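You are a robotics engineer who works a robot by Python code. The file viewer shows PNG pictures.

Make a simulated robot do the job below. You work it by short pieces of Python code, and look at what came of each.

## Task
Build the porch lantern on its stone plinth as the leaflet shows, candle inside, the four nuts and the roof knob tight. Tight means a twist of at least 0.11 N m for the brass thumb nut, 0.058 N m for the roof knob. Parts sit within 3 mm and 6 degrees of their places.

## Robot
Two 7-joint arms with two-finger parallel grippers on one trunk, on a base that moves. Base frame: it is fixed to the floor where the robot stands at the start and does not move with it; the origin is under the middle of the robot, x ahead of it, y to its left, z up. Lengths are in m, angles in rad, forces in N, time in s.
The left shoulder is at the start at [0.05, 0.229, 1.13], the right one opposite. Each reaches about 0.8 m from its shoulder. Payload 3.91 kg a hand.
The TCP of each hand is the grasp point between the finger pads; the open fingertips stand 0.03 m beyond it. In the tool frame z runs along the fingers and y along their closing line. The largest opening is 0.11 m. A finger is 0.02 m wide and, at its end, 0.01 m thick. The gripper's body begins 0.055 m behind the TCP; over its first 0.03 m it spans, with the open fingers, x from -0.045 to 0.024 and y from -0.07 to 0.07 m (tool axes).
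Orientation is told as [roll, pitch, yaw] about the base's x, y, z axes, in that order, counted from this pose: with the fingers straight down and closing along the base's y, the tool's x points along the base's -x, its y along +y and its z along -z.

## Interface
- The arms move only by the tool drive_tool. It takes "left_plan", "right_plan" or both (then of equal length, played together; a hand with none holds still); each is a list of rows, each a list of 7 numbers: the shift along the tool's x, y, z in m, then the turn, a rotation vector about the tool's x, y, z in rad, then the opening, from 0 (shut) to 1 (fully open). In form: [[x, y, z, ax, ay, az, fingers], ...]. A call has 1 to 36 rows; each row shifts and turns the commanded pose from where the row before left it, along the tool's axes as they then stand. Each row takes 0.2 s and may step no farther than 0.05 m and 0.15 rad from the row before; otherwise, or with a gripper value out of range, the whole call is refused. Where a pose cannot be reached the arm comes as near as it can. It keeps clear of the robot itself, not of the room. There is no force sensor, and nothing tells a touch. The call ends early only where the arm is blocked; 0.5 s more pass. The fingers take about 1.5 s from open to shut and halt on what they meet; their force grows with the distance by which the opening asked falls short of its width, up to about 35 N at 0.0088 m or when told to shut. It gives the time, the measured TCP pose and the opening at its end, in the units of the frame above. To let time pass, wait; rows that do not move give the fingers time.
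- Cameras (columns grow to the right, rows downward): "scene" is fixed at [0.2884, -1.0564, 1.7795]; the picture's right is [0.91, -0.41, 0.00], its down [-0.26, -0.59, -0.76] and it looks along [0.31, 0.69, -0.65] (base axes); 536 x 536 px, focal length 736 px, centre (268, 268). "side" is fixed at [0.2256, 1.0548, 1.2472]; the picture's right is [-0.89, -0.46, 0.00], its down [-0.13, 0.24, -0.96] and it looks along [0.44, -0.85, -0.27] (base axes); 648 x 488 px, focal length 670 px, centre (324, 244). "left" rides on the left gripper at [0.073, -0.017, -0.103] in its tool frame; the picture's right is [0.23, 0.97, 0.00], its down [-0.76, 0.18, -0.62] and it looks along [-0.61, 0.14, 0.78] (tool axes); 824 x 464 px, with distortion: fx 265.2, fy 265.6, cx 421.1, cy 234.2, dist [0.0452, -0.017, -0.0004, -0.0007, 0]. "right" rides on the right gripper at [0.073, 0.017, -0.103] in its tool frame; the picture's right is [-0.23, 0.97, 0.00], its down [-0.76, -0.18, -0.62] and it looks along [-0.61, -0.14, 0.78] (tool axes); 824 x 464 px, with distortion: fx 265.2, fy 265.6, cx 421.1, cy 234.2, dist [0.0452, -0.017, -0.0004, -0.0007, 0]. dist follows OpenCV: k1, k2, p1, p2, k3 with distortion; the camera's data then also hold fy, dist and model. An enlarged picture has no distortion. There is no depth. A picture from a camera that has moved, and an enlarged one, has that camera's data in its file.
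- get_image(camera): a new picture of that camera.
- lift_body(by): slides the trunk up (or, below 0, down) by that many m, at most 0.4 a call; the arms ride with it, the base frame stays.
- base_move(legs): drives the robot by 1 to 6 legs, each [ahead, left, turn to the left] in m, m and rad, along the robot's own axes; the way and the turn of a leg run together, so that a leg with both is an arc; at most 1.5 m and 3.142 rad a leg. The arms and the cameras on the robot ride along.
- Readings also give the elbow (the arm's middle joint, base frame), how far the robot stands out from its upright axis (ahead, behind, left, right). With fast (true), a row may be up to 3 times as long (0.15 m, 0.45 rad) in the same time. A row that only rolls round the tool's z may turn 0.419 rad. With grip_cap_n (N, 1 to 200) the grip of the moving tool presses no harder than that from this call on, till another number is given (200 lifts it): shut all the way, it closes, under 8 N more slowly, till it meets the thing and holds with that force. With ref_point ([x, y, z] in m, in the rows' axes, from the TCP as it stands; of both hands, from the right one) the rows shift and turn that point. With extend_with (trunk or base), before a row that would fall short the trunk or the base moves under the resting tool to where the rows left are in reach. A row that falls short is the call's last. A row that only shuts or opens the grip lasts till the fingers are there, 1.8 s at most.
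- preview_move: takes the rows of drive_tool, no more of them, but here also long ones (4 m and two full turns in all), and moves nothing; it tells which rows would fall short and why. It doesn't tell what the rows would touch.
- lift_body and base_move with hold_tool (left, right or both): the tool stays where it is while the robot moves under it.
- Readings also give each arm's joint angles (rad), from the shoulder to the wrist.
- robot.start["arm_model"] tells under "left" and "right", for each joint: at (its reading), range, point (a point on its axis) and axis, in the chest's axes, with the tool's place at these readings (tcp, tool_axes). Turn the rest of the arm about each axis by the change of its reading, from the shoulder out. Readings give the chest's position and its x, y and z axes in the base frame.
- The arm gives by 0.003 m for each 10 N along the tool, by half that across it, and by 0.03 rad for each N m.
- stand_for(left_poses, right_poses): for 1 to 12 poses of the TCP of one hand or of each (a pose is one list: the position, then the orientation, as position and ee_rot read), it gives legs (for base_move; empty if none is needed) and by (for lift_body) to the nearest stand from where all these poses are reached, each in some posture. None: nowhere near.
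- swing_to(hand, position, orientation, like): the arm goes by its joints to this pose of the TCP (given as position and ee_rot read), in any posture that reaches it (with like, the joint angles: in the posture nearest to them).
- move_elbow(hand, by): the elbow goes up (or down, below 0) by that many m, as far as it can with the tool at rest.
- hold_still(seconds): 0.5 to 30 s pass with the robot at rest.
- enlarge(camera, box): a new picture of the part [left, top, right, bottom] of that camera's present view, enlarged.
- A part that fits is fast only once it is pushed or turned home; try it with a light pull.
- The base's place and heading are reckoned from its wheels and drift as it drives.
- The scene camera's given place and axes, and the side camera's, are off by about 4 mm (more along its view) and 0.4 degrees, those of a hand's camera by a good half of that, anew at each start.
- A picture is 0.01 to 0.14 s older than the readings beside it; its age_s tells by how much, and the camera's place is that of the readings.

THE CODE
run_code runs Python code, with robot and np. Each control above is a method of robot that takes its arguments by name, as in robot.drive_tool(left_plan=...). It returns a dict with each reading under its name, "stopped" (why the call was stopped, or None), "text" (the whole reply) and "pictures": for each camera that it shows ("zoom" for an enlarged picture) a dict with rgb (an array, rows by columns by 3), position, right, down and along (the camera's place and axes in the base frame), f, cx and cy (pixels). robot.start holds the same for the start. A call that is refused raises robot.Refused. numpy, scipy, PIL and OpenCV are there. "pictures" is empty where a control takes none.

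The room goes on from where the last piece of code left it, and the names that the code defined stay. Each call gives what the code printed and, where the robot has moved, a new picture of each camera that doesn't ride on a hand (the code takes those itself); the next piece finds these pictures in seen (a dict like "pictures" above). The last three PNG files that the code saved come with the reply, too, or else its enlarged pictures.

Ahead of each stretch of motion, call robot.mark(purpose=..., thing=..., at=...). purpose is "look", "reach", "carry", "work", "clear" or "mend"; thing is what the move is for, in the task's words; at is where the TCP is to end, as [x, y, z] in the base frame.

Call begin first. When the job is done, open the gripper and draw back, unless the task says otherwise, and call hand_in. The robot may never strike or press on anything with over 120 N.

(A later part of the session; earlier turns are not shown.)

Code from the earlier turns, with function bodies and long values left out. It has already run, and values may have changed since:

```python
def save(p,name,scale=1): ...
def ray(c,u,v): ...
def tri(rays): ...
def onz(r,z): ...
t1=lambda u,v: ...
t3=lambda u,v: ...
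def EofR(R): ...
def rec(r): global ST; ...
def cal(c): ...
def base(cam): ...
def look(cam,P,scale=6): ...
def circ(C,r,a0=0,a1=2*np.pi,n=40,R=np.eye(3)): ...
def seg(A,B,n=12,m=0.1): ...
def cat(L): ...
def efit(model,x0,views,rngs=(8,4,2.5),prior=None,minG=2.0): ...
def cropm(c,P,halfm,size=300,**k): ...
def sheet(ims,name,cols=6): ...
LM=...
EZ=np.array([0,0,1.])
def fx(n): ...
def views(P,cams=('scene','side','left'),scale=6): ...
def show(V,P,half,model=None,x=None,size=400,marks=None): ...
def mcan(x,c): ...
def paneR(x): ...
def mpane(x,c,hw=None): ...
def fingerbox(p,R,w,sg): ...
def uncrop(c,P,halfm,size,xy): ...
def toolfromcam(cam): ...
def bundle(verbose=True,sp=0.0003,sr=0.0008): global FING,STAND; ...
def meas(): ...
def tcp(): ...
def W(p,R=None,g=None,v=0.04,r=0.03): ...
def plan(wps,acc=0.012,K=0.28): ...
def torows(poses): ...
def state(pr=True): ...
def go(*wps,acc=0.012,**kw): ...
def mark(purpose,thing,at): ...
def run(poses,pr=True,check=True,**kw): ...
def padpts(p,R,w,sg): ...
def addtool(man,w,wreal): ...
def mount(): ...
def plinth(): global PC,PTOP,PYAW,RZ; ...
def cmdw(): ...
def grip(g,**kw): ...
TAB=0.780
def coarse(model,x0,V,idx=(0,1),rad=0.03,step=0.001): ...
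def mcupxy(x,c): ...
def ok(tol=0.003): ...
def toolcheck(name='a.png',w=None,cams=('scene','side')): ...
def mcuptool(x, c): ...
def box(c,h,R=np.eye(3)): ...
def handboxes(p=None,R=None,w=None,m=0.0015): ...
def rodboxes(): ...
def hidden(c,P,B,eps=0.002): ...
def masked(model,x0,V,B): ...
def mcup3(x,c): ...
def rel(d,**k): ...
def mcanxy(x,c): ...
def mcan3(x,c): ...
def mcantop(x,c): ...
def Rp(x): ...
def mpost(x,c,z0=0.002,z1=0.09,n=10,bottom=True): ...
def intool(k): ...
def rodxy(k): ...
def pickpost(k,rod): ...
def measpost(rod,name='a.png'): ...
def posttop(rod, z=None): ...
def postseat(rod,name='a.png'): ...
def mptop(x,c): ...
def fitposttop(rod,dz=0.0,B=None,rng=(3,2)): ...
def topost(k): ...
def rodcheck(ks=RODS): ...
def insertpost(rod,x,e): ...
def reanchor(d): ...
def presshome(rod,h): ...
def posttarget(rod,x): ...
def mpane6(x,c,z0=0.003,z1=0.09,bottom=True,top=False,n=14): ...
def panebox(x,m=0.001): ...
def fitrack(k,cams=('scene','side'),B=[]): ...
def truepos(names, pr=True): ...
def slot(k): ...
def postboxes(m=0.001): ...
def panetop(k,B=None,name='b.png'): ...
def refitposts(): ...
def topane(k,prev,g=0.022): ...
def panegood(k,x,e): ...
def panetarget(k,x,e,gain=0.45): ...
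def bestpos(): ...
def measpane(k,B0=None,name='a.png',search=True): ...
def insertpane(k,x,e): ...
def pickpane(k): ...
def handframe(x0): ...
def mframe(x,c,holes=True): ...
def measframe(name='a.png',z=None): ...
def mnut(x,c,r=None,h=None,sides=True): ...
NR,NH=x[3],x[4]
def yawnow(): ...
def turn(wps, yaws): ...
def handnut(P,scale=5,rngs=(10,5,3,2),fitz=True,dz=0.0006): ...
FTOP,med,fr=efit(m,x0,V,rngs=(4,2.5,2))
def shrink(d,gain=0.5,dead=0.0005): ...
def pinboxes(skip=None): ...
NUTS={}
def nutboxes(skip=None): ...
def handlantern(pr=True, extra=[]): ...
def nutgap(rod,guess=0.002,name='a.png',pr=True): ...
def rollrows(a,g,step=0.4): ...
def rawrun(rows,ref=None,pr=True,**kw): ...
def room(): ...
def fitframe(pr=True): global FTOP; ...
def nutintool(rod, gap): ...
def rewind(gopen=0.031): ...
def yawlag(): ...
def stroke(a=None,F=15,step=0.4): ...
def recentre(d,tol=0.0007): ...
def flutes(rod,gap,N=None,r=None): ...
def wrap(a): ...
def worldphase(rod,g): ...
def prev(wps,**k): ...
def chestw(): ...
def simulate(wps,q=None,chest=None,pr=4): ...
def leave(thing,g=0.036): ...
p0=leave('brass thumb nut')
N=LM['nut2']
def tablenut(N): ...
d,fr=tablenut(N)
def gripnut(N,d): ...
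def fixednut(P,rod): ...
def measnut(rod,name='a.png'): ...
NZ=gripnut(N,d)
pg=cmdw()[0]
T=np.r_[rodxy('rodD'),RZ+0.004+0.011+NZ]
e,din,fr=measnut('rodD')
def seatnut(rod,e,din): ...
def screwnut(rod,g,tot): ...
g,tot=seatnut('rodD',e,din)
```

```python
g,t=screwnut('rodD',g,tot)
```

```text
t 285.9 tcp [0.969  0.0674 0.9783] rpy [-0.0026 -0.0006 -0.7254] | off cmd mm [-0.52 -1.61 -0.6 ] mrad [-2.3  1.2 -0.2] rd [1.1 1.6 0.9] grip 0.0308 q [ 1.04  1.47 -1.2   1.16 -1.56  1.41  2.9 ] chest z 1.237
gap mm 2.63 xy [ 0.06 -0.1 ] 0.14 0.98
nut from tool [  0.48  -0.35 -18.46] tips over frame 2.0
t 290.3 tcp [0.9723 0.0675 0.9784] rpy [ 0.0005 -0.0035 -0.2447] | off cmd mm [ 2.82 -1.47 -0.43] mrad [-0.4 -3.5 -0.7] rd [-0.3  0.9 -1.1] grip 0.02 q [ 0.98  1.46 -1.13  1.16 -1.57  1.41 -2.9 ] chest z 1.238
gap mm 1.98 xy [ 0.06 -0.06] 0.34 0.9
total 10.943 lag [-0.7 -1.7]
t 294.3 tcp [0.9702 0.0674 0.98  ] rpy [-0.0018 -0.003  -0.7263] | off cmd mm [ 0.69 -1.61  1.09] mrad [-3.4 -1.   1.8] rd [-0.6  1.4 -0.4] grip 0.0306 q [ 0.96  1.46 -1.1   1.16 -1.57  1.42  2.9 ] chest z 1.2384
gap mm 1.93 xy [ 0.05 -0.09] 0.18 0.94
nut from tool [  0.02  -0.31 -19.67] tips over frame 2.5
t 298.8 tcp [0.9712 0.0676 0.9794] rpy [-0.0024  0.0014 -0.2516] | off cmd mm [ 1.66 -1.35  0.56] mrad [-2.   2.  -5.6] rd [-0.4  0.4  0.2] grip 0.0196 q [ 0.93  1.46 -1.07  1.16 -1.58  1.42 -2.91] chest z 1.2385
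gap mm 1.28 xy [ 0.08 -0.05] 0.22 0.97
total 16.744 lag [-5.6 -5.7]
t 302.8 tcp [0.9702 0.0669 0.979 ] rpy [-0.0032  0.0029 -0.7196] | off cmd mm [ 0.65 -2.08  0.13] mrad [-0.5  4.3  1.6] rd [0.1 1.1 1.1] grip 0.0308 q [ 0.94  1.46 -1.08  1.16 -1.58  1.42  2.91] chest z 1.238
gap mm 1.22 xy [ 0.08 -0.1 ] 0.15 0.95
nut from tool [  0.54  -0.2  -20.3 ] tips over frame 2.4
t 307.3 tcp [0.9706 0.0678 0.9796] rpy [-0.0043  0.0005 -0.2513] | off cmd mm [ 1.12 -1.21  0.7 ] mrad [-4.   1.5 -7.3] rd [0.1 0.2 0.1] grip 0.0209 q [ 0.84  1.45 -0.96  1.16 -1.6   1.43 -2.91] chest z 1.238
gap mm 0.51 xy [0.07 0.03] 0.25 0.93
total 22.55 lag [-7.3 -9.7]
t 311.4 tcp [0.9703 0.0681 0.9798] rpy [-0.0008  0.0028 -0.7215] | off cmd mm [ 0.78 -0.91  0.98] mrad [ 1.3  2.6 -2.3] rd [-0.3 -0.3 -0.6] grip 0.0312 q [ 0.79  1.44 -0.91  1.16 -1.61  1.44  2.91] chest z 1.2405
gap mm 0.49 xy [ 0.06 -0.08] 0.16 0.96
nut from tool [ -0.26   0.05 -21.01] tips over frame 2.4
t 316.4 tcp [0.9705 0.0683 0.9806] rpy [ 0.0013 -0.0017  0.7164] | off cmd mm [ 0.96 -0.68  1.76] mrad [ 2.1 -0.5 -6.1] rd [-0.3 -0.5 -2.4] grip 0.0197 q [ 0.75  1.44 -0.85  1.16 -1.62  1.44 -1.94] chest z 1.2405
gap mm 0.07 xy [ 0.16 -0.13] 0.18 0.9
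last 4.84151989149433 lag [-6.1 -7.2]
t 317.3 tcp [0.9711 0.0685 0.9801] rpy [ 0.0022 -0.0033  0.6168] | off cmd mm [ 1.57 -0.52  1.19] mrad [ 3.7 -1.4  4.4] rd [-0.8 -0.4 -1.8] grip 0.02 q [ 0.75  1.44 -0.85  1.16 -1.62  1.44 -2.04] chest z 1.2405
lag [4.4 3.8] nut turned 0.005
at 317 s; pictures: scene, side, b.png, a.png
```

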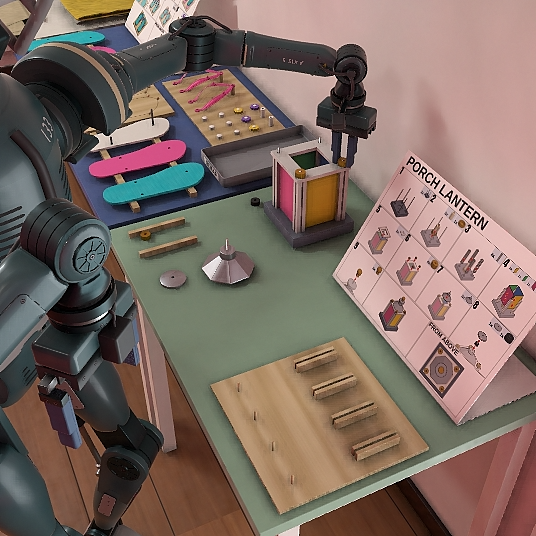

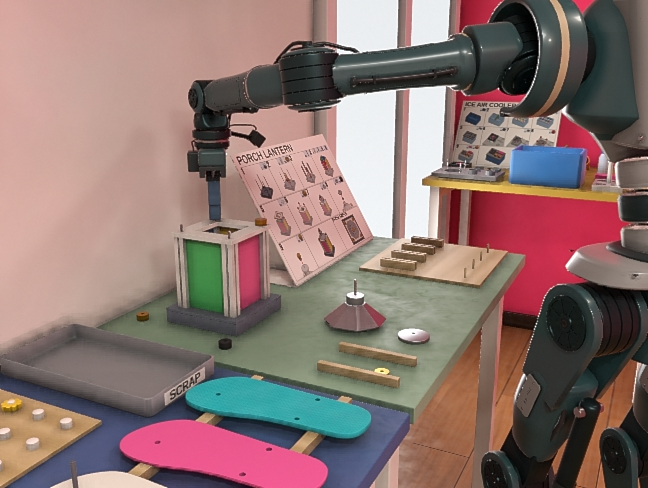

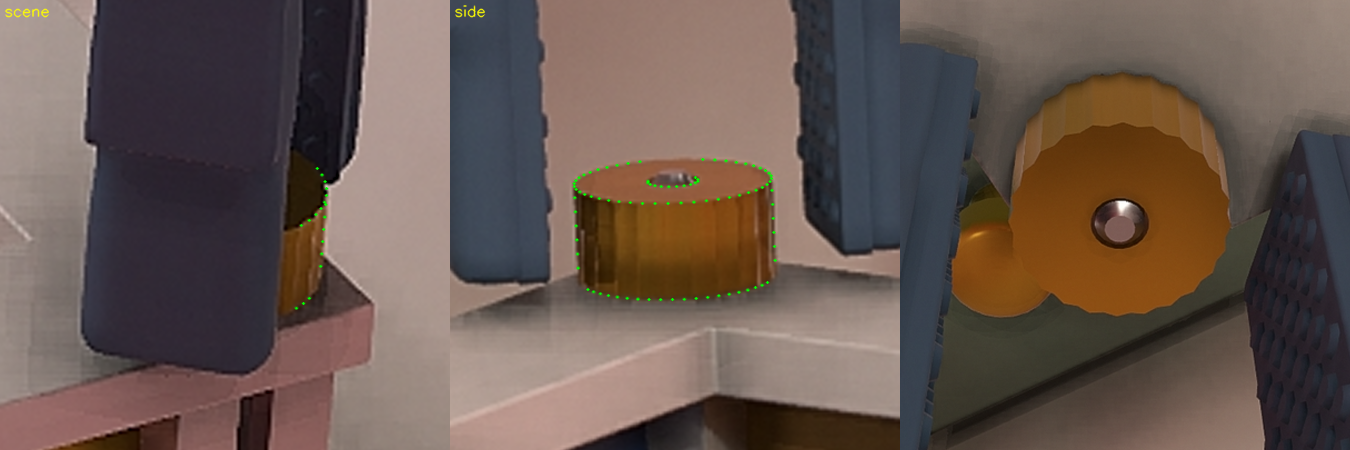

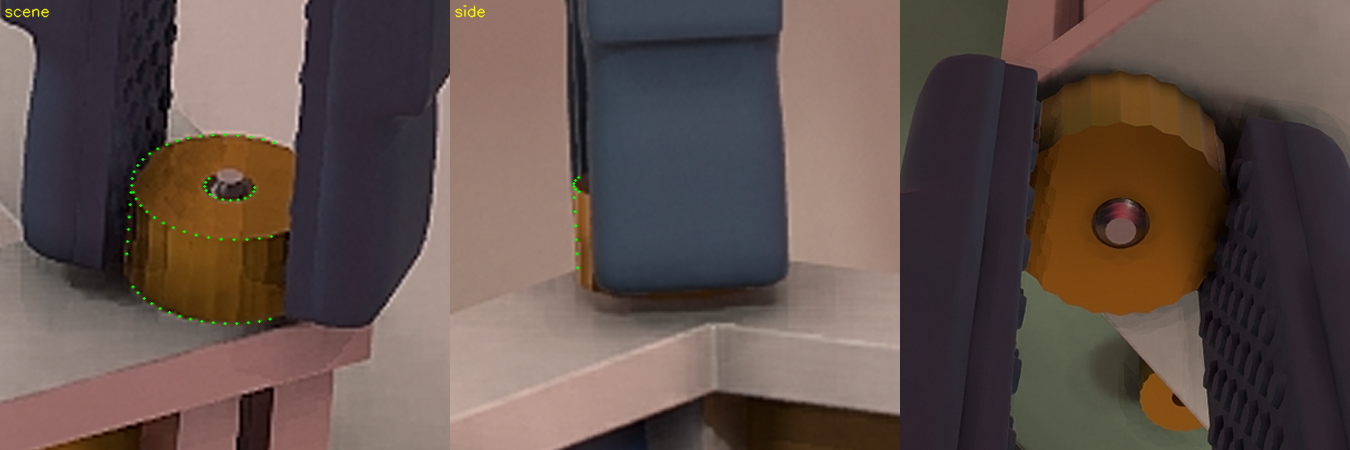

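```python
p0=leave('brass thumb nut');N=LM['nut1'];mark('reach','brass thumb nut',[N[0],N[1],TAB+0.0315])
wp1=[W([p0[0],p0[1],1.025],r=0.02),W([0.86,0.12,1.025],0.85,g=0.042,r=0.04),W([0.7,0.19,0.96],1.3,r=0.06),W([N[0]+0.015,N[1],0.88],1.58,r=0.03),W([N[0],N[1],N[2]+0.05],1.595,r=0.008),W([N[0],N[1],N[2]+0.038],v=0.012)]
print(prev(wp1+[W([N[0],N[1],N[2]+0.0205],v=0.012)]));simulate(wp1)
V=views(N,('scene','side'));sheet(show(V,N,0.04,mnut,N,600),'a.png')
for c in V[:1]:
    pass
sc=fx('scene');print([onz(ray(sc,*t1(*p)),0.794) for p in [(80,640),(86,655),(412,550),(420,565)]],tri([ray(sc,*t1(86,655)),ray(fx('side'),*t3(1399,962))]),tri([ray(sc,*t1(420,565)),ray(fx('side'),*t3(1003,876))]))
```

```text
t 317.8 tcp [0.9713 0.0684 0.9801] rpy [ 0.0014 -0.0021  0.6065] | off cmd mm [ 1.82 -0.58  1.19] mrad [ 2.4 -1.  -6. ] rd [-1.  -0.4 -1.8] grip 0.0361 q [ 0.75  1.44 -0.85  1.16 -1.62  1.44 -2.05] chest z 1.2405
(21, 'every row is in reach')
0 [0.97  0.069 0.985] [ 0.75  1.44 -0.84  1.16 -1.62  1.46 -2.04] 0.0 0.0 elbow [0.7  0.19 1.21]
4 [0.897 0.103 1.025] [ 0.74  1.81 -1.02  1.56 -1.39  1.31 -1.79] 0.0 0.0 elbow [0.64 0.25 1.29]
8 [0.78  0.155 0.993] [ 0.76  2.16 -1.39  1.98 -1.34  0.94 -1.48] 0.0 0.0 elbow [0.57 0.27 1.36]
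12 [0.668 0.196 0.938] [ 0.73  2.31 -1.79  2.21 -1.58  0.56 -1.12] 0.0 0.0 elbow [0.53 0.28 1.38]
16 [0.573 0.212 0.852] [ 1.14  2.32 -2.41  2.21 -2.23  0.5  -0.61] 0.1 0.0 elbow [0.48 0.31 1.31]
18 [0.569 0.212 0.829] [ 1.25  2.3  -2.52  2.16 -2.3   0.51 -0.57] 0.0 0.0 elbow [0.48 0.32 1.29]
[array([0.5365, 0.2319, 0.794 ]), array([0.5359, 0.2223, 0.794 ]), array([0.6652, 0.234 , 0.794 ]), array([0.6648, 0.2239, 0.794 ])] (array([0.5362, 0.2231, 0.7935]), [np.float64(9.561278921317686e-05), np.float64(9.561278921290218e-05)]) (array([0.665, 0.225, 0.793]), [np.float64(0.00013419788627494047), np.float64(0.00013419788627471886)])
at 318 s; pictures: scene, side, a.png
```

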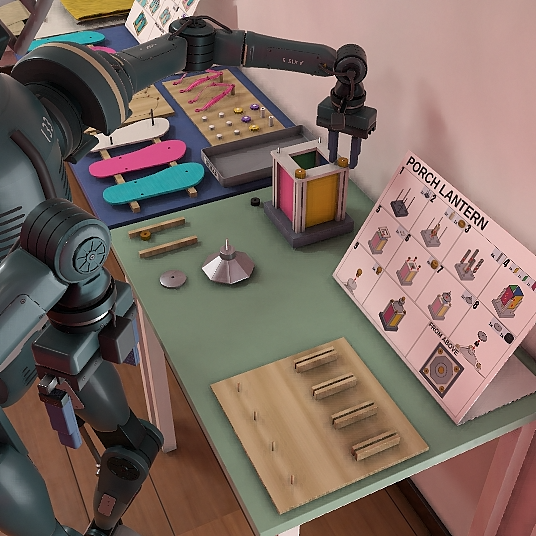

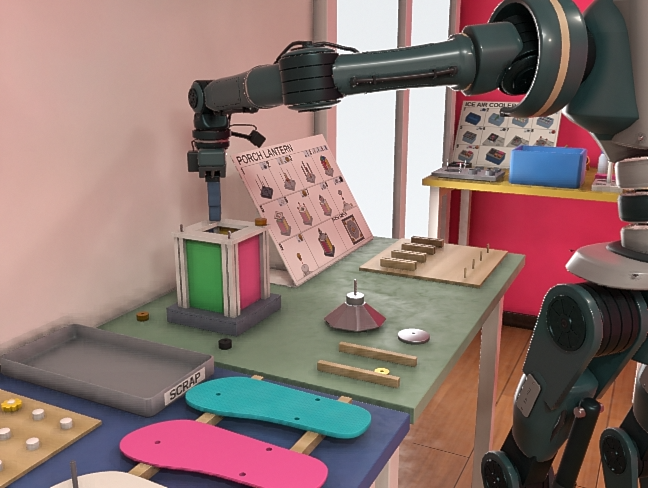

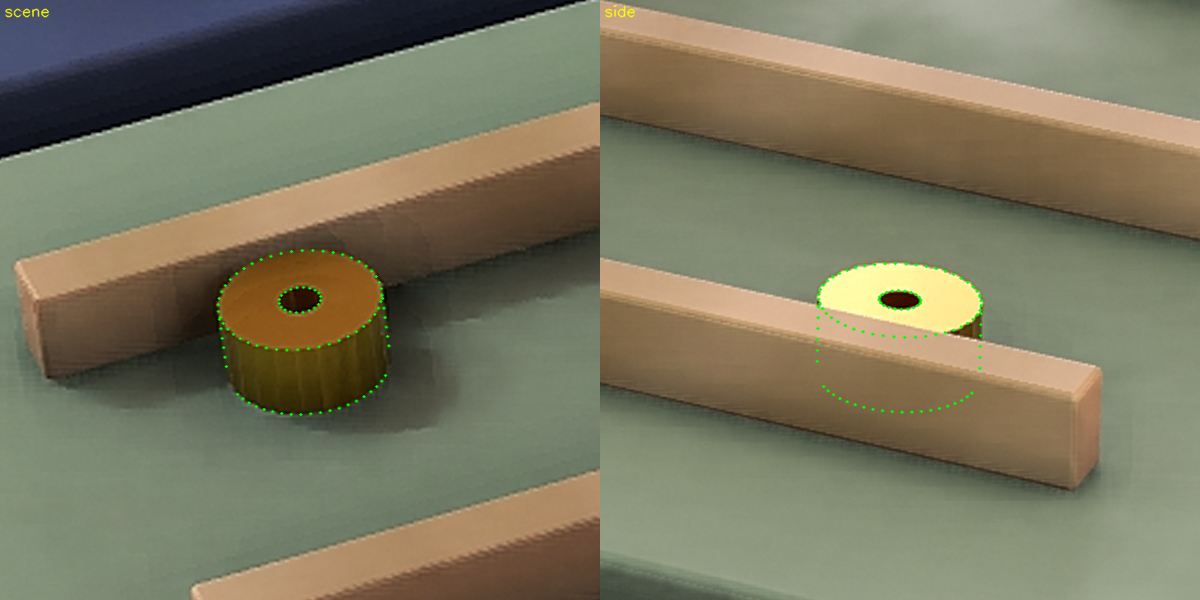

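```python
import inspect
print(state())
print(wp1)
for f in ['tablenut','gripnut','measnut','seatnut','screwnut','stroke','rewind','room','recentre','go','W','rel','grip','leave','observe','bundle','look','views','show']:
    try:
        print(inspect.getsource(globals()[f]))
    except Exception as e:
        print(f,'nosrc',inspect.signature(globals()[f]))
```

```text
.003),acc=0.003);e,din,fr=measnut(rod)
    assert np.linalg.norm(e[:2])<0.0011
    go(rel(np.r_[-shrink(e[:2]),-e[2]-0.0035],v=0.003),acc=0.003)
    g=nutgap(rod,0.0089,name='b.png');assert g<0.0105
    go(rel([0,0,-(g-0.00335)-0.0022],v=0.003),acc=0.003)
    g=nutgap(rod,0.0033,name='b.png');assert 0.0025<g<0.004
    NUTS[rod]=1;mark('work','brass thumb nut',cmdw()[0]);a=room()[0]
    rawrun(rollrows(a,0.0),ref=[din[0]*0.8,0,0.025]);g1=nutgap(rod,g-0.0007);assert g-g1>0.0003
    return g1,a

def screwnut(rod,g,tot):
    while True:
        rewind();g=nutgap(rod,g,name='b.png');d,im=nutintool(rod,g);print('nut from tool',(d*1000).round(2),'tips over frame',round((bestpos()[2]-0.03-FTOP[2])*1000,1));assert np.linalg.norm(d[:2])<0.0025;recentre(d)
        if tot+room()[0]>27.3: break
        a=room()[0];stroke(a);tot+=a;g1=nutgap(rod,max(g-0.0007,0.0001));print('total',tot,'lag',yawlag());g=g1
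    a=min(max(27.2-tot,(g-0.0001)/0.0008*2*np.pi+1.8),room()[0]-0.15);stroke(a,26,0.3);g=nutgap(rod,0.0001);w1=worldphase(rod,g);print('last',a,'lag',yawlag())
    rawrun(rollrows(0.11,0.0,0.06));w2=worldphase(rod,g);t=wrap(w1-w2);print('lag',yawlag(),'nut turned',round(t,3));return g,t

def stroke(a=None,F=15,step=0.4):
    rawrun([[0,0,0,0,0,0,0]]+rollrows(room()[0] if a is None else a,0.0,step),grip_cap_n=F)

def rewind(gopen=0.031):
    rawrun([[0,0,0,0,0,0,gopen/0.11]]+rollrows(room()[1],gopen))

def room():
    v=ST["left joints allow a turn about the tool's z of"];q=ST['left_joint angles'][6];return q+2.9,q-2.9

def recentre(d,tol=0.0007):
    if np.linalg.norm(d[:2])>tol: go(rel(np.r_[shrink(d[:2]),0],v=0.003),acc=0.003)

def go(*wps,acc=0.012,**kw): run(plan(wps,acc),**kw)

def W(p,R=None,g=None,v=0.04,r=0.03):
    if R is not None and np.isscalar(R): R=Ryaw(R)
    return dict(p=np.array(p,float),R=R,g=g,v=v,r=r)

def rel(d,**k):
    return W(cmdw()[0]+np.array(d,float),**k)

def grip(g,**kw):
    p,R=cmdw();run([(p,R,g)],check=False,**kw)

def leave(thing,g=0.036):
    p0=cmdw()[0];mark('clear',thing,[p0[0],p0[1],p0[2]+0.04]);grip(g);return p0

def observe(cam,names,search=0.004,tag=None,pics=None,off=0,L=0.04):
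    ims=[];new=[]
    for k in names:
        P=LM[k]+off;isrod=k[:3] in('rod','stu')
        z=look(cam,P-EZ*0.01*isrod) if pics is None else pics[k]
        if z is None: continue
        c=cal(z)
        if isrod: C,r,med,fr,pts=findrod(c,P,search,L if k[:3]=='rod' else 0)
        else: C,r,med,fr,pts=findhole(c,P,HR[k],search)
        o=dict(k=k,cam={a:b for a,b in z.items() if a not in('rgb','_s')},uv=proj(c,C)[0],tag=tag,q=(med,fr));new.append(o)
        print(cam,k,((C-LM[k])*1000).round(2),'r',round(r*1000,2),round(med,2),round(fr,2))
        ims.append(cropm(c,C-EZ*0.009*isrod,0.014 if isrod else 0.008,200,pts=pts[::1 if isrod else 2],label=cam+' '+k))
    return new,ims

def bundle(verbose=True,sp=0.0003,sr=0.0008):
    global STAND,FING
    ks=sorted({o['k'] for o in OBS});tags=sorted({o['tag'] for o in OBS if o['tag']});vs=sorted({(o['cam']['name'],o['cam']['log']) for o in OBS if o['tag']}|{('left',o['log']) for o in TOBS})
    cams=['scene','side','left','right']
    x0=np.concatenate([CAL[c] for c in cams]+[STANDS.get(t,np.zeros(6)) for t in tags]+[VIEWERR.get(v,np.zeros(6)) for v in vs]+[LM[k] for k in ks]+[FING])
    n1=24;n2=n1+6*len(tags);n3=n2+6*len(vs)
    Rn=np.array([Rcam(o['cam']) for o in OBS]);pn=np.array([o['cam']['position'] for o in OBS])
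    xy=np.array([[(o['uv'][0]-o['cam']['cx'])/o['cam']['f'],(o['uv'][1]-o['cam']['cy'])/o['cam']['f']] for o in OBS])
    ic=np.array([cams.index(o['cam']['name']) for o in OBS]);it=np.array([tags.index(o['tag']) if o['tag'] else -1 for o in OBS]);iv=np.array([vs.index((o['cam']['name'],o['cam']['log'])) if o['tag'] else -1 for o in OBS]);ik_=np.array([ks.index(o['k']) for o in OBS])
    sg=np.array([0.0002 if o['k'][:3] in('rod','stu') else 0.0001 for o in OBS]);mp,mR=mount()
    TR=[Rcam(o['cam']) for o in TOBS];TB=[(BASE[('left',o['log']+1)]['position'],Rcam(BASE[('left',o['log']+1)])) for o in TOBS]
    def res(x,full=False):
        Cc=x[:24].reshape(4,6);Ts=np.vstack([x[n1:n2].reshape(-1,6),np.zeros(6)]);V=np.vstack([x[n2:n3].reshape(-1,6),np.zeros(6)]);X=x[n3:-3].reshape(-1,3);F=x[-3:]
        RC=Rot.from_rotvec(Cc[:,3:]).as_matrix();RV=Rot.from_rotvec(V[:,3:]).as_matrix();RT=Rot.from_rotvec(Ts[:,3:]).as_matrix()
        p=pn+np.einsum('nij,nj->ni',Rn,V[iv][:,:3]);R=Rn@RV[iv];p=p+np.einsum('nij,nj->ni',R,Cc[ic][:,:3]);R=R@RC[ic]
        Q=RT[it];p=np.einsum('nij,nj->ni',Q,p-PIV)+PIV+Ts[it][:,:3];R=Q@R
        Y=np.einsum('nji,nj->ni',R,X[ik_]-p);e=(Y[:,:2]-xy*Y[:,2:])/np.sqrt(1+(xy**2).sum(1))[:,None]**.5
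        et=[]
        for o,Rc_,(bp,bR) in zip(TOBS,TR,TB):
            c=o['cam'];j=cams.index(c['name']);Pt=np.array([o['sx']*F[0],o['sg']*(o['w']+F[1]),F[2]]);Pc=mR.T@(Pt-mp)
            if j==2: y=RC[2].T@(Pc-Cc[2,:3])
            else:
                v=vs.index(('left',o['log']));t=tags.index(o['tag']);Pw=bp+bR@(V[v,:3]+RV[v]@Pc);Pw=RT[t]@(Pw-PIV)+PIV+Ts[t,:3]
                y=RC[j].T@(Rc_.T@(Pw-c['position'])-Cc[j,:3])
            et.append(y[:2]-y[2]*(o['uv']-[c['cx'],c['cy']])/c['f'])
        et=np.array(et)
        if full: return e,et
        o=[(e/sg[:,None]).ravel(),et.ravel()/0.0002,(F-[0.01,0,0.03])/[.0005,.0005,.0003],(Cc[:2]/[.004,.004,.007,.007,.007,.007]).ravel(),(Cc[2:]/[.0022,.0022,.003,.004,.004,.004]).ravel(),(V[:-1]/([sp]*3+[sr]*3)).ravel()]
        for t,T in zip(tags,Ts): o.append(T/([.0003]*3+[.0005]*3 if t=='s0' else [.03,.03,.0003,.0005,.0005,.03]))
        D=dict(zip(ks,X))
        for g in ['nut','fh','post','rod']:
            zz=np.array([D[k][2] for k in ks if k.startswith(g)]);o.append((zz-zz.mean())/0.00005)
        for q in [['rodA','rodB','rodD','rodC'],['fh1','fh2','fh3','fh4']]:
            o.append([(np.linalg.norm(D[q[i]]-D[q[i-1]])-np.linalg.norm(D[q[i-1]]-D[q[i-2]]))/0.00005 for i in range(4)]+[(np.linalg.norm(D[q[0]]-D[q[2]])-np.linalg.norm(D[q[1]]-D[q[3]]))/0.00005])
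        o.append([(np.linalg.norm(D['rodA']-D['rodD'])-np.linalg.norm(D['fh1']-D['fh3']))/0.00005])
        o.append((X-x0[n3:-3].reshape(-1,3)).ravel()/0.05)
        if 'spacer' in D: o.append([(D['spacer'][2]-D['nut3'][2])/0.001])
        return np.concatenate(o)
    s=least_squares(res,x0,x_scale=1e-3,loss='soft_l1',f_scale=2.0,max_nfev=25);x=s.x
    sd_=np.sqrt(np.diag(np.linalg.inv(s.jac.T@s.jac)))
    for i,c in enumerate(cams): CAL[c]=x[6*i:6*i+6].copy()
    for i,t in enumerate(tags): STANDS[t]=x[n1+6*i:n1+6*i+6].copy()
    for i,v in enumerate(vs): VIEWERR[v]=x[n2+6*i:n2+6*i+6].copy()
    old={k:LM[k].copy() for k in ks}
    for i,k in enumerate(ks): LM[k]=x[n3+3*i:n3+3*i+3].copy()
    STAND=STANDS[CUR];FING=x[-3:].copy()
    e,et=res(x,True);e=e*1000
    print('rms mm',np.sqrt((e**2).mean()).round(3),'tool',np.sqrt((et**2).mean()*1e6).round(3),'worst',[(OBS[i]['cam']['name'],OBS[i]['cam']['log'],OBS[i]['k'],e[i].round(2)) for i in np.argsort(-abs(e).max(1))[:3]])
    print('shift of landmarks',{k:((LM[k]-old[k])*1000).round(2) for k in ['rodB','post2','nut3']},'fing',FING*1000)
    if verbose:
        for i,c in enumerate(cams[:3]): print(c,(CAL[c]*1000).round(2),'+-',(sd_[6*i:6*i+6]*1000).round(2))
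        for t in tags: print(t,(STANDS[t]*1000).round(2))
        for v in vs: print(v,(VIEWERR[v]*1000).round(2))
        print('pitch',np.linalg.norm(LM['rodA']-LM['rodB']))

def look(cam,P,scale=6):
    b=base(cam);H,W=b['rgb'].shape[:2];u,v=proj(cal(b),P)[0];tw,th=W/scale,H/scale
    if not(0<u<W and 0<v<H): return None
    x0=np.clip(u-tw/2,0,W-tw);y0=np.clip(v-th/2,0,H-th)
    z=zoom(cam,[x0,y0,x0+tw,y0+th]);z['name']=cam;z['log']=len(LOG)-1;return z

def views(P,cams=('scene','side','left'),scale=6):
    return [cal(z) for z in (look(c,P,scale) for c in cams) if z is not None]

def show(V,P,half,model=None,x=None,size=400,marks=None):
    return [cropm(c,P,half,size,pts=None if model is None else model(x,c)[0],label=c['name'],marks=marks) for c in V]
at 318 s; pictures: none, as the robot has not moved
```

```python
print(state())
print([{k:(np.round(v,4).tolist() if v is not None and not isinstance(v,float) else v) for k,v in w.items() if k!='R'} for w in wp1])
```

```text
t 317.8 tcp [0.9713 0.0684 0.9801] rpy [ 0.0014 -0.0021  0.6065] | off cmd mm [ 1.82 -0.58  1.19] mrad [ 2.4 -1.  -6. ] rd [-1.  -0.4 -1.8] grip 0.0361 q [ 0.75  1.44 -0.85  1.16 -1.62  1.44 -2.05] chest z 1.2405
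None
[{'p': [0.9695, 0.069, 1.025], 'g': None, 'v': 0.04, 'r': 0.02}, {'p': [0.86, 0.12, 1.025], 'g': 0.042, 'v': 0.04, 'r': 0.04}, {'p': [0.7, 0.19, 0.96], 'g': None, 'v': 0.04, 'r': 0.06}, {'p': [0.5837, 0.2125, 0.88], 'g': None, 'v': 0.04, 'r': 0.03}, {'p': [0.5687, 0.2125, 0.841], 'g': None, 'v': 0.04, 'r': 0.008}, {'p': [0.5687, 0.2125, 0.829], 'g': None, 'v': 0.012, 'r': 0.03}]
at 318 s; pictures: none, as the robot has not moved
```

```python
N=LM['nut1'];print(N,[EofR(w['R']) if w['R'] is not None else None for w in wp1])
go(*wp1);d,fr=tablenut(N)
z=base('left');save(z,'b.png')
V=views(N+EZ*0.005,('scene','side'));sheet(show(V,N+EZ*0.01,0.05,size=450),'c.png')
```

```text
[0.5687 0.2125 0.791 ] [None, array([0.  , 0.  , 0.85]), array([0. , 0. , 1.3]), array([0.  , 0.  , 1.58]), array([0.   , 0.   , 1.595]), None]
t 322.1 tcp [0.5676 0.216  0.8297] rpy [ 0.0019 -0.0024  1.5882] | off cmd mm [-1.06  3.46  0.67] mrad [ 2.3  2.  -6.8] rd [ 2.  -1.5  0.3] grip 0.042 q [ 1.14  2.26 -2.47  2.18 -2.34  0.45 -0.48] chest z 1.2323
nut from tool [  0.93  -2.58 -38.42] in tool [ 2.69 -0.96 38.41] 0.64 0.74
at 322 s; pictures: scene, side, a.png, b.png, c.png
```

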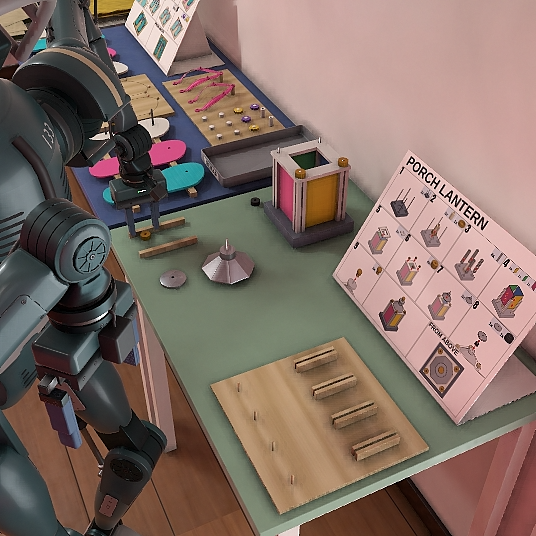

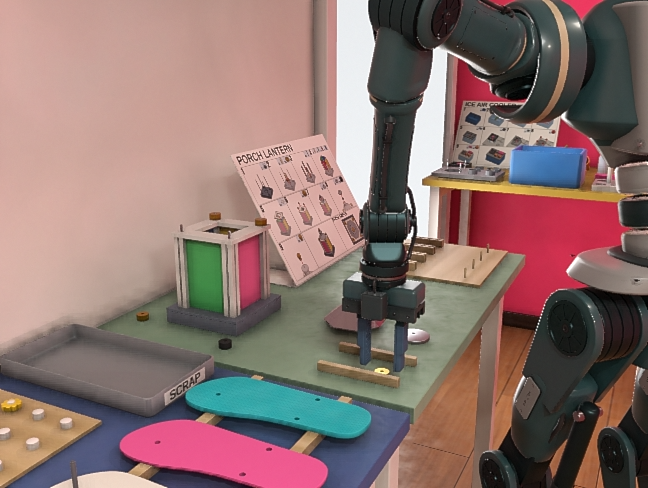

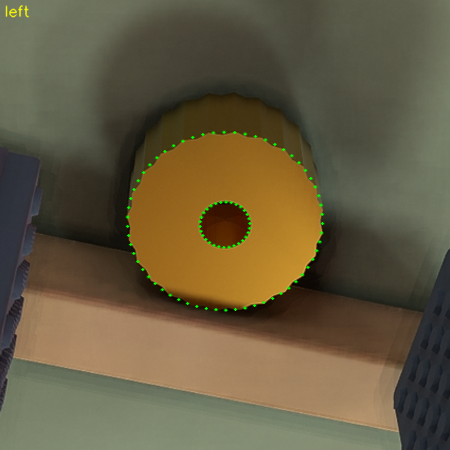

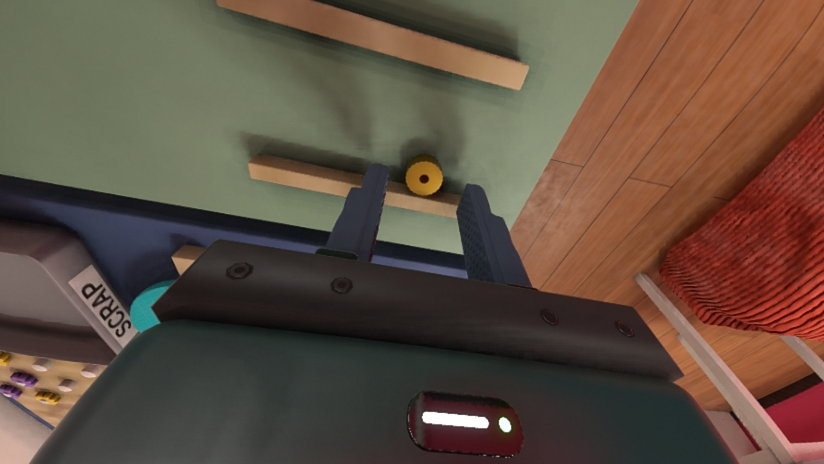

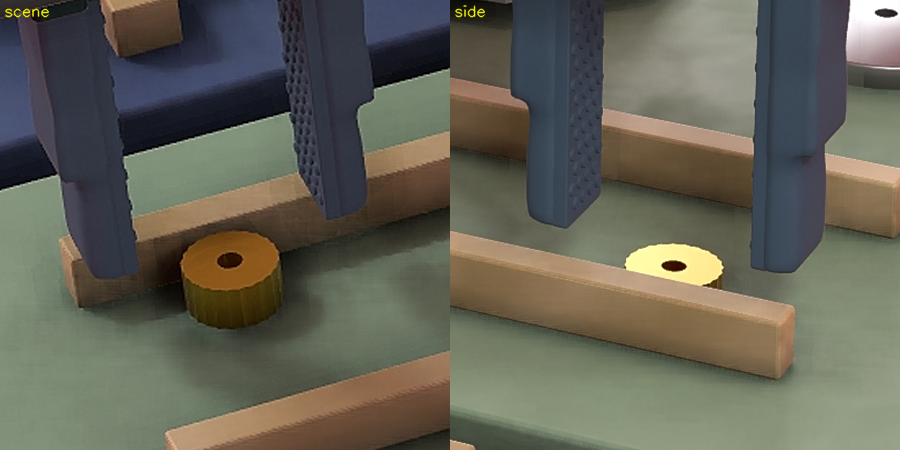

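```python
p,R=tcp();X=p+d;c=cal(look('left',X,3))
def mrail(x,c):
    y0,a,h,w=x
    L=[]
    for xa,xb in[(-0.06,-0.014),(0.014,0.06)]:
        for yy,zz in[(0,0),(0,h),(w,h)]:
            L.append(seg([X[0]+xa,X[1]+y0+yy+a*xa,X[2]-NH+zz],[X[0]+xb,X[1]+y0+yy+a*xb,X[2]-NH+zz],25,0.02))
    return cat(L)
x0=np.array([0.0112,0.02,0.0135,0.009]);m=masked(mrail,x0,[c],handboxes(m=0.002))
x,med,fr=efit(m,x0,[c],rngs=(10,6,4,3));print(x,med,fr)
sheet([cropm(c,X,0.06,800,pts=m(x,c)[0])],'a.png')
```

```text
[0.0115 0.0182 0.0144 0.0088] 0.05516604879501707 0.9629629629629629
at 322 s; pictures: a.png
```

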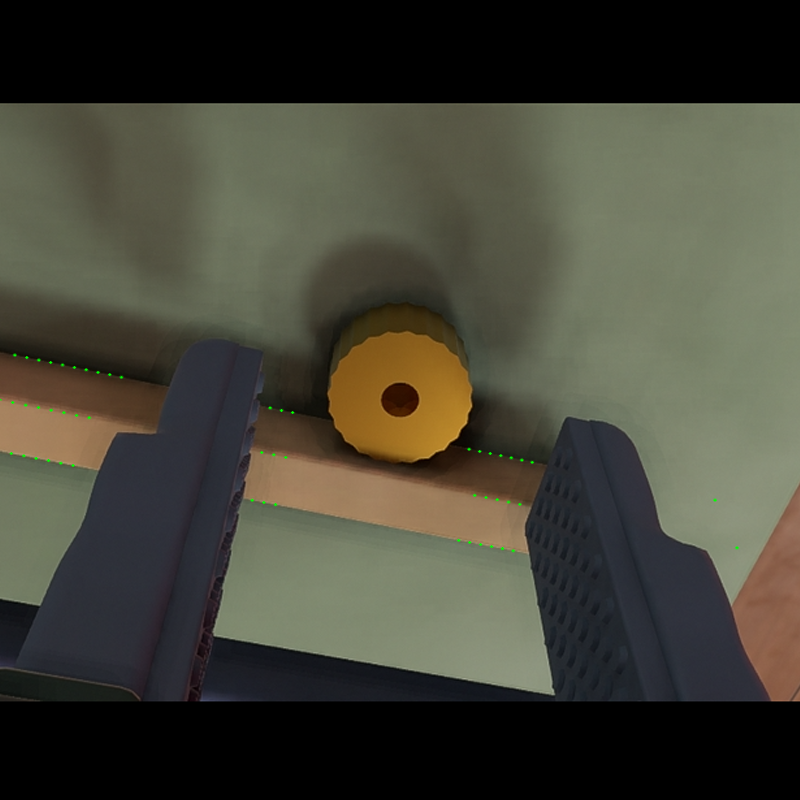

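```python
go(rel(np.r_[shrink(d[:2]+[0,-0.0015]),-0.003],v=0.004),acc=0.004);d,fr=tablenut(N)
```

```text
t 322.9 tcp [0.5713 0.2119 0.8265] rpy [ 0.0025 -0.0011  1.5872] | off cmd mm [1.82 3.04 0.49] mrad [ 1.1  2.5 -7.8] rd [-0.8 -0.8 -0.1] grip 0.042 q [ 1.16  2.25 -2.48  2.17 -2.35  0.46 -0.47] chest z 1.2323
nut from tool [ -1.56   1.04 -35.23] in tool [-1.02  1.45 35.23] 0.6 0.74
at 323 s; pictures: scene, side, a.png
```

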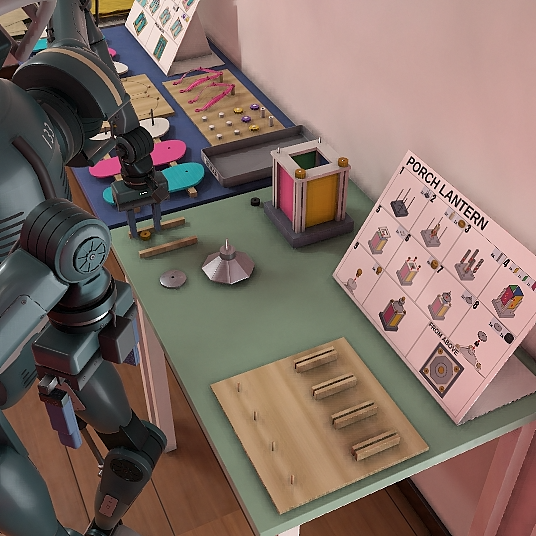

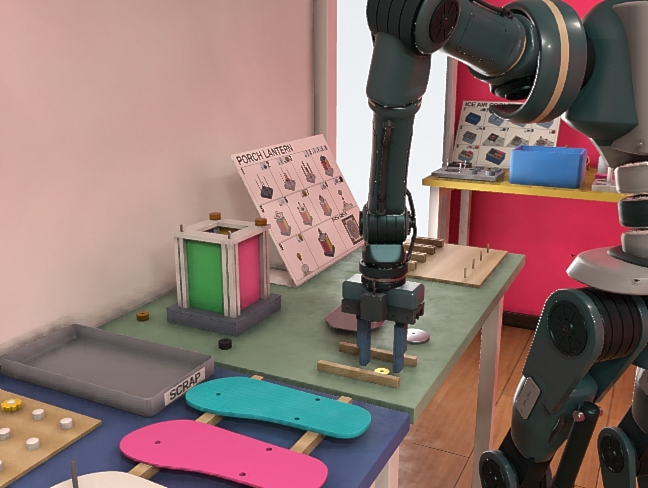

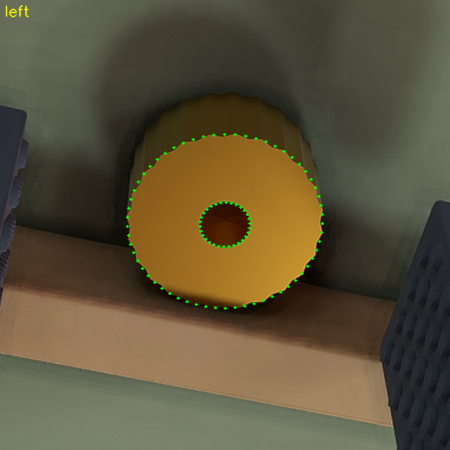

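```python
go(rel([-0.001,-0.0003,d[2]+0.0205],v=0.006),acc=0.006);ok(0.006)
d,fr=tablenut(N);assert abs(d[0])<0.002 and 0.0<d[1]<0.003 and fr>0.5
grip(0.0,grip_cap_n=15);assert 0.019<ST['left_grip_width']<0.024
NZ=-d[2];print(NZ);d,fr=tablenut(N)
```

```text
t 324.2 tcp [0.5692 0.2126 0.8118] rpy [ 0.0007 -0.0007  1.5883] | off cmd mm [0.75 4.03 0.55] mrad [ 0.7  0.7 -6.7] rd [ 0.8 -2.6  1.5] grip 0.042 q [ 1.23  2.23 -2.55  2.14 -2.38  0.47 -0.45] chest z 1.2323
nut from tool [  0.12   1.26 -20.92] in tool [-1.25 -0.15 20.92] 0.68 0.73
t 325.7 tcp [0.5692 0.2125 0.8119] rpy [ 0.0007 -0.0008  1.5881] | off cmd mm [0.76 3.94 0.66] mrad [ 0.8  0.7 -6.9] rd [ 0.8 -2.6  1.5] grip 0.021 q [ 1.23  2.23 -2.55  2.14 -2.38  0.47 -0.45] chest z 1.2323
0.020921856543025696
nut from tool [  0.27   1.49 -20.97] in tool [-1.47 -0.31 20.97] 0.69 0.67
at 326 s; pictures: scene, side, a.png
```

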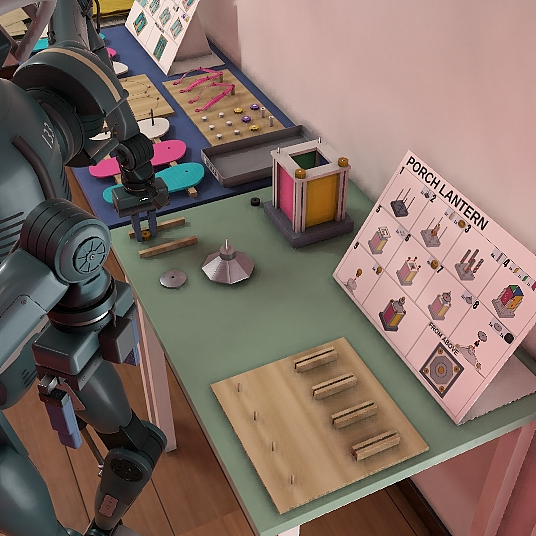

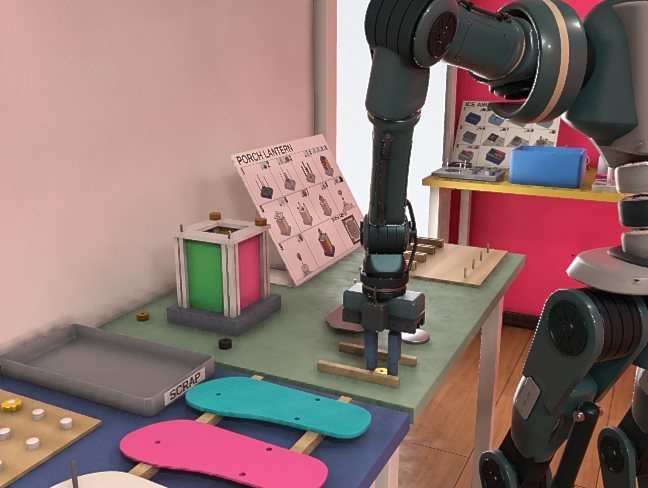

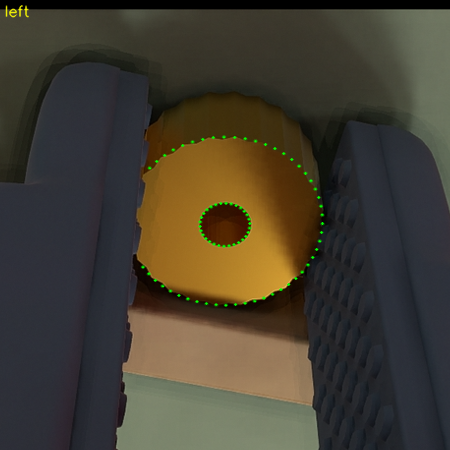

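```python
rod='A' if 'A' in ''.join(NUTS.keys()) and False else [k for k in ['rodA']][0];print(NUTS)
yw=5.05;T=np.r_[rodxy(rod)-0.00147*np.array([np.cos(yw),np.sin(yw)]),RZ+0.004+0.011+NZ];p0=cmdw()[0]
wps=[W(p0+[0,-0.001,0.05],v=0.02,r=0.02),W([0.64,0.20,0.95],2.7,r=0.05),W([0.76,0.18,T[2]+0.035],4.2,r=0.05),W(T+EZ*0.022,yw,r=0.012),W(T,v=0.008)]
simulate(wps);print(prev(wps))
```

```text
{'rodC': 1, 'rodD': 1}
0 [0.568 0.208 0.817] [ 1.22  2.24 -2.53  2.16 -2.38  0.48 -0.45] 0.0 0.0 elbow [0.5  0.31 1.28]
4 [0.585 0.206 0.881] [ 0.99  2.36 -2.23  2.29 -2.08  0.51 -0.42] 0.0 0.0 elbow [0.48 0.3  1.34]
8 [0.619 0.202 0.924] [ 0.99  2.45 -2.    2.3  -1.78  0.68 -0.12] 0.0 0.0 elbow [0.46 0.3  1.35]
12 [0.657 0.197 0.961] [ 0.99  2.47 -1.8   2.27 -1.59  0.83  0.32] 0.0 0.0 elbow [0.46 0.3  1.35]
16 [0.7  0.19 0.99] [ 0.97  2.41 -1.63  2.18 -1.45  0.94  0.83] 0.0 0.0 elbow [0.48 0.3  1.35]
20 [0.743 0.183 1.019] [ 0.92  2.34 -1.46  2.07 -1.33  1.04  1.34] 0.0 0.0 elbow [0.5  0.29 1.36]
24 [0.8   0.176 1.025] [ 0.83  2.19 -1.33  1.88 -1.26  1.09  1.84] 0.0 0.0 elbow [0.55 0.28 1.35]
28 [0.862 0.169 1.018] [ 0.75  2.01 -1.21  1.63 -1.25  1.16  2.28] 0.0 0.0 elbow [0.6  0.26 1.32]
31 [0.868 0.168 0.995] [ 0.73  1.96 -1.24  1.6  -1.26  1.11  2.32] 0.0 0.0 elbow [0.61 0.26 1.31]
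(32, 'every row is in reach')
at 326 s; pictures: scene, side
```

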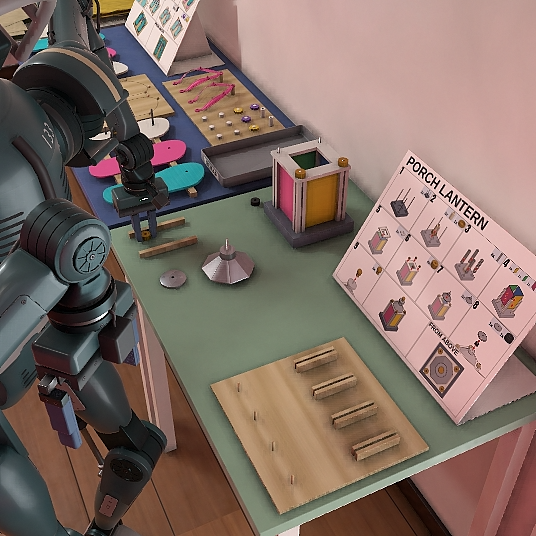

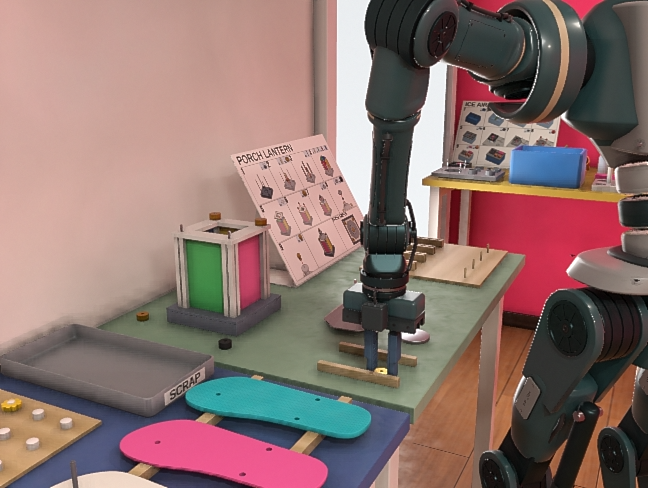

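```python
mark('carry','brass thumb nut',T-EZ*0.013);go(*wps);e,din,fr=measnut(rod)
```

```text
t 332.6 tcp [0.8681 0.1668 0.9955] rpy [ 0.0022 -0.0016 -1.2387] | off cmd mm [ 0.25 -1.59  0.28] mrad [-0.8 -2.6 -5.5] rd [ 0.9  1.  -0.7] grip 0.021 q [ 0.38  2.03 -1.08  1.6  -1.07  0.96  2.25] chest z 1.2324
nut in tool [-1.44 -0.34 20.92] | bottom-tip by readings [ 0.06 -0.66  4.08] by fixed [ 0.54 -0.92  3.63] 0.99
at 333 s; pictures: scene, side, a.png
```

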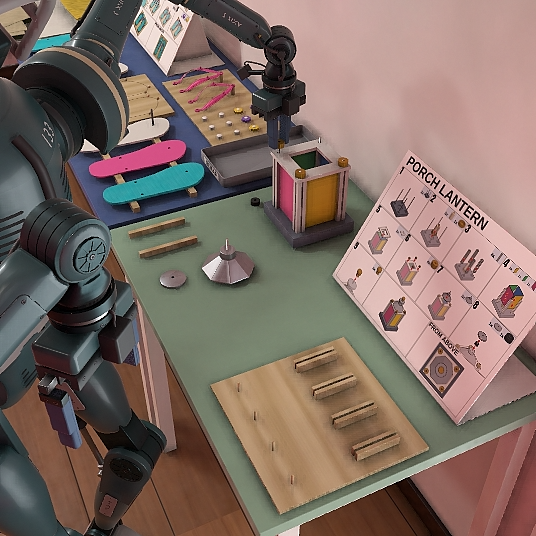

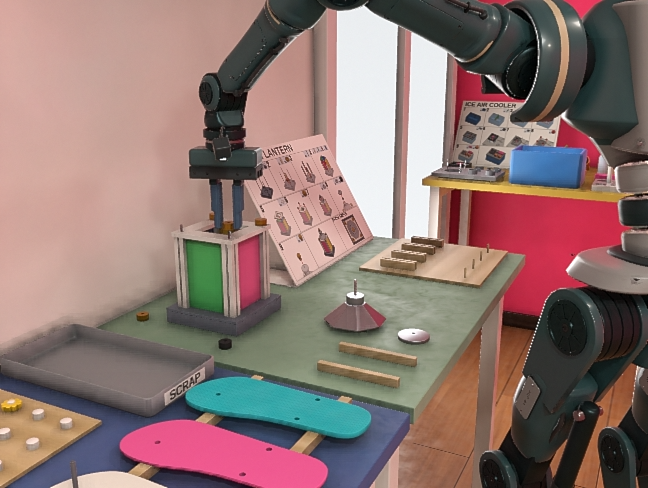

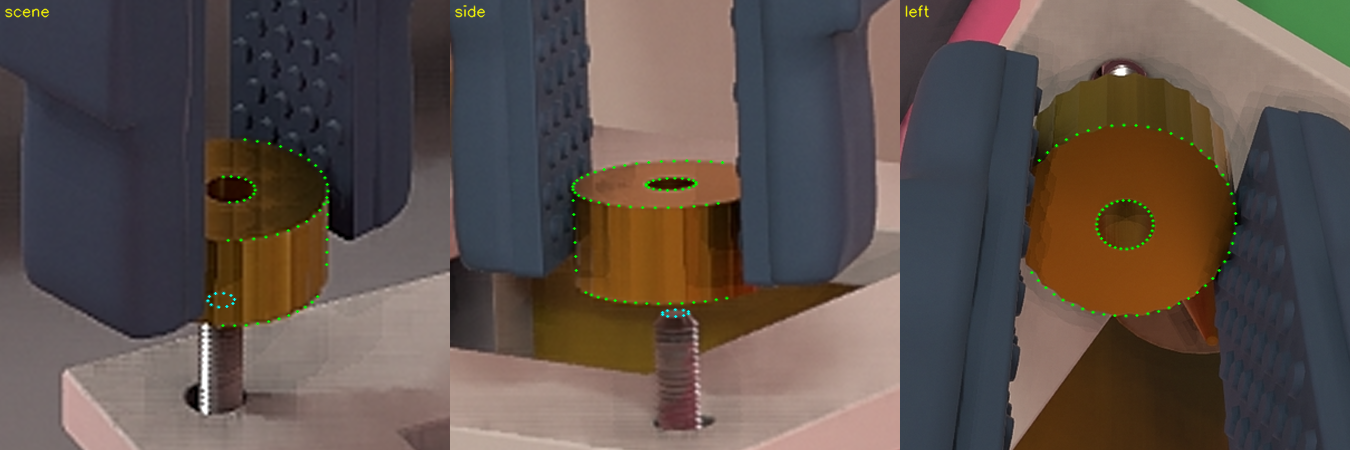

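```python
go(rel(np.r_[-shrink(e[:2]),-max(e[2]-0.002,0)],v=0.003),acc=0.003);e,din,fr=measnut(rod)
assert np.linalg.norm(e[:2])<0.0011
go(rel(np.r_[-shrink(e[:2]),-e[2]-0.0035],v=0.003),acc=0.003)
g=nutgap(rod,0.0089,name='b.png');assert g<0.0105
def holepix():
    p,R=tcp();c=cal(look('left',p-EZ*NZ,5))
    m=masked(lambda x,c:cat([circ(x[:3],NR,n=60),circ(x[:3],0.00277,n=30)]),p-EZ*NZ,[c],handboxes(m=0.001));x0=coarse(m,p-EZ*NZ,[c],rad=0.003,step=0.0004)
    y,med,fr=efit(m,x0,[c],rngs=(5,4,3),prior=[1,1,1e-6]);return R.T@(y-p)
h0=holepix();z0=cmdw()[0][2];g0=g
go(rel([0,0,-(g-0.00335)-0.0034],v=0.003),acc=0.003)
g=nutgap(rod,0.0033,name='b.png');h1=holepix()
print('pressed',(z0-cmdw()[0][2]-(g0-g))*1000,'in tool before/after',h0*1000,h1*1000)
```

```text
t 333.1 tcp [0.8675 0.1673 0.9946] rpy [ 0.0038 -0.0028 -1.2383] | off cmd mm [-0.04 -1.6   1.03] mrad [-1.4 -4.5 -5.1] rd [ 0.5  3.  -1.6] grip 0.021 q [ 0.38  2.03 -1.09  1.6  -1.07  0.95  2.24] chest z 1.2324
nut in tool [-1.44 -0.34 20.92] | bottom-tip by readings [-0.41  0.33  2.59] by fixed [0.13 0.7  2.14] 0.96
t 334.0 tcp [0.8689 0.167  0.9878] rpy [ 0.0047 -0.0016 -1.2384] | off cmd mm [ 1.47 -1.54 -0.2 ] mrad [ 0.1 -5.  -5.2] rd [-0.1  2.4 -0.1] grip 0.021 q [ 0.38  2.02 -1.09  1.6  -1.08  0.94  2.24] chest z 1.2324
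gap mm 8.7 xy [0.38 0.74] 0.23 0.97
t 334.9 tcp [0.8677 0.1672 0.9823] rpy [ 0.0033 -0.0034 -1.2403] | off cmd mm [ 0.18 -1.31  3.05] mrad [-2.1 -4.2 -7.1] rd [0.2 1.9 1.7] grip 0.021 q [ 0.37  2.   -1.1   1.59 -1.08  0.93  2.25] chest z 1.2338
gap mm 3.34 xy [0.04 0.03] 0.18 0.97
pressed 3.386745197814345 in tool before/after [-1.4115 -0.3281 20.9228] [-1.409  -0.3686 20.9257]
at 335 s; pictures: scene, side, a.png, b.png
```

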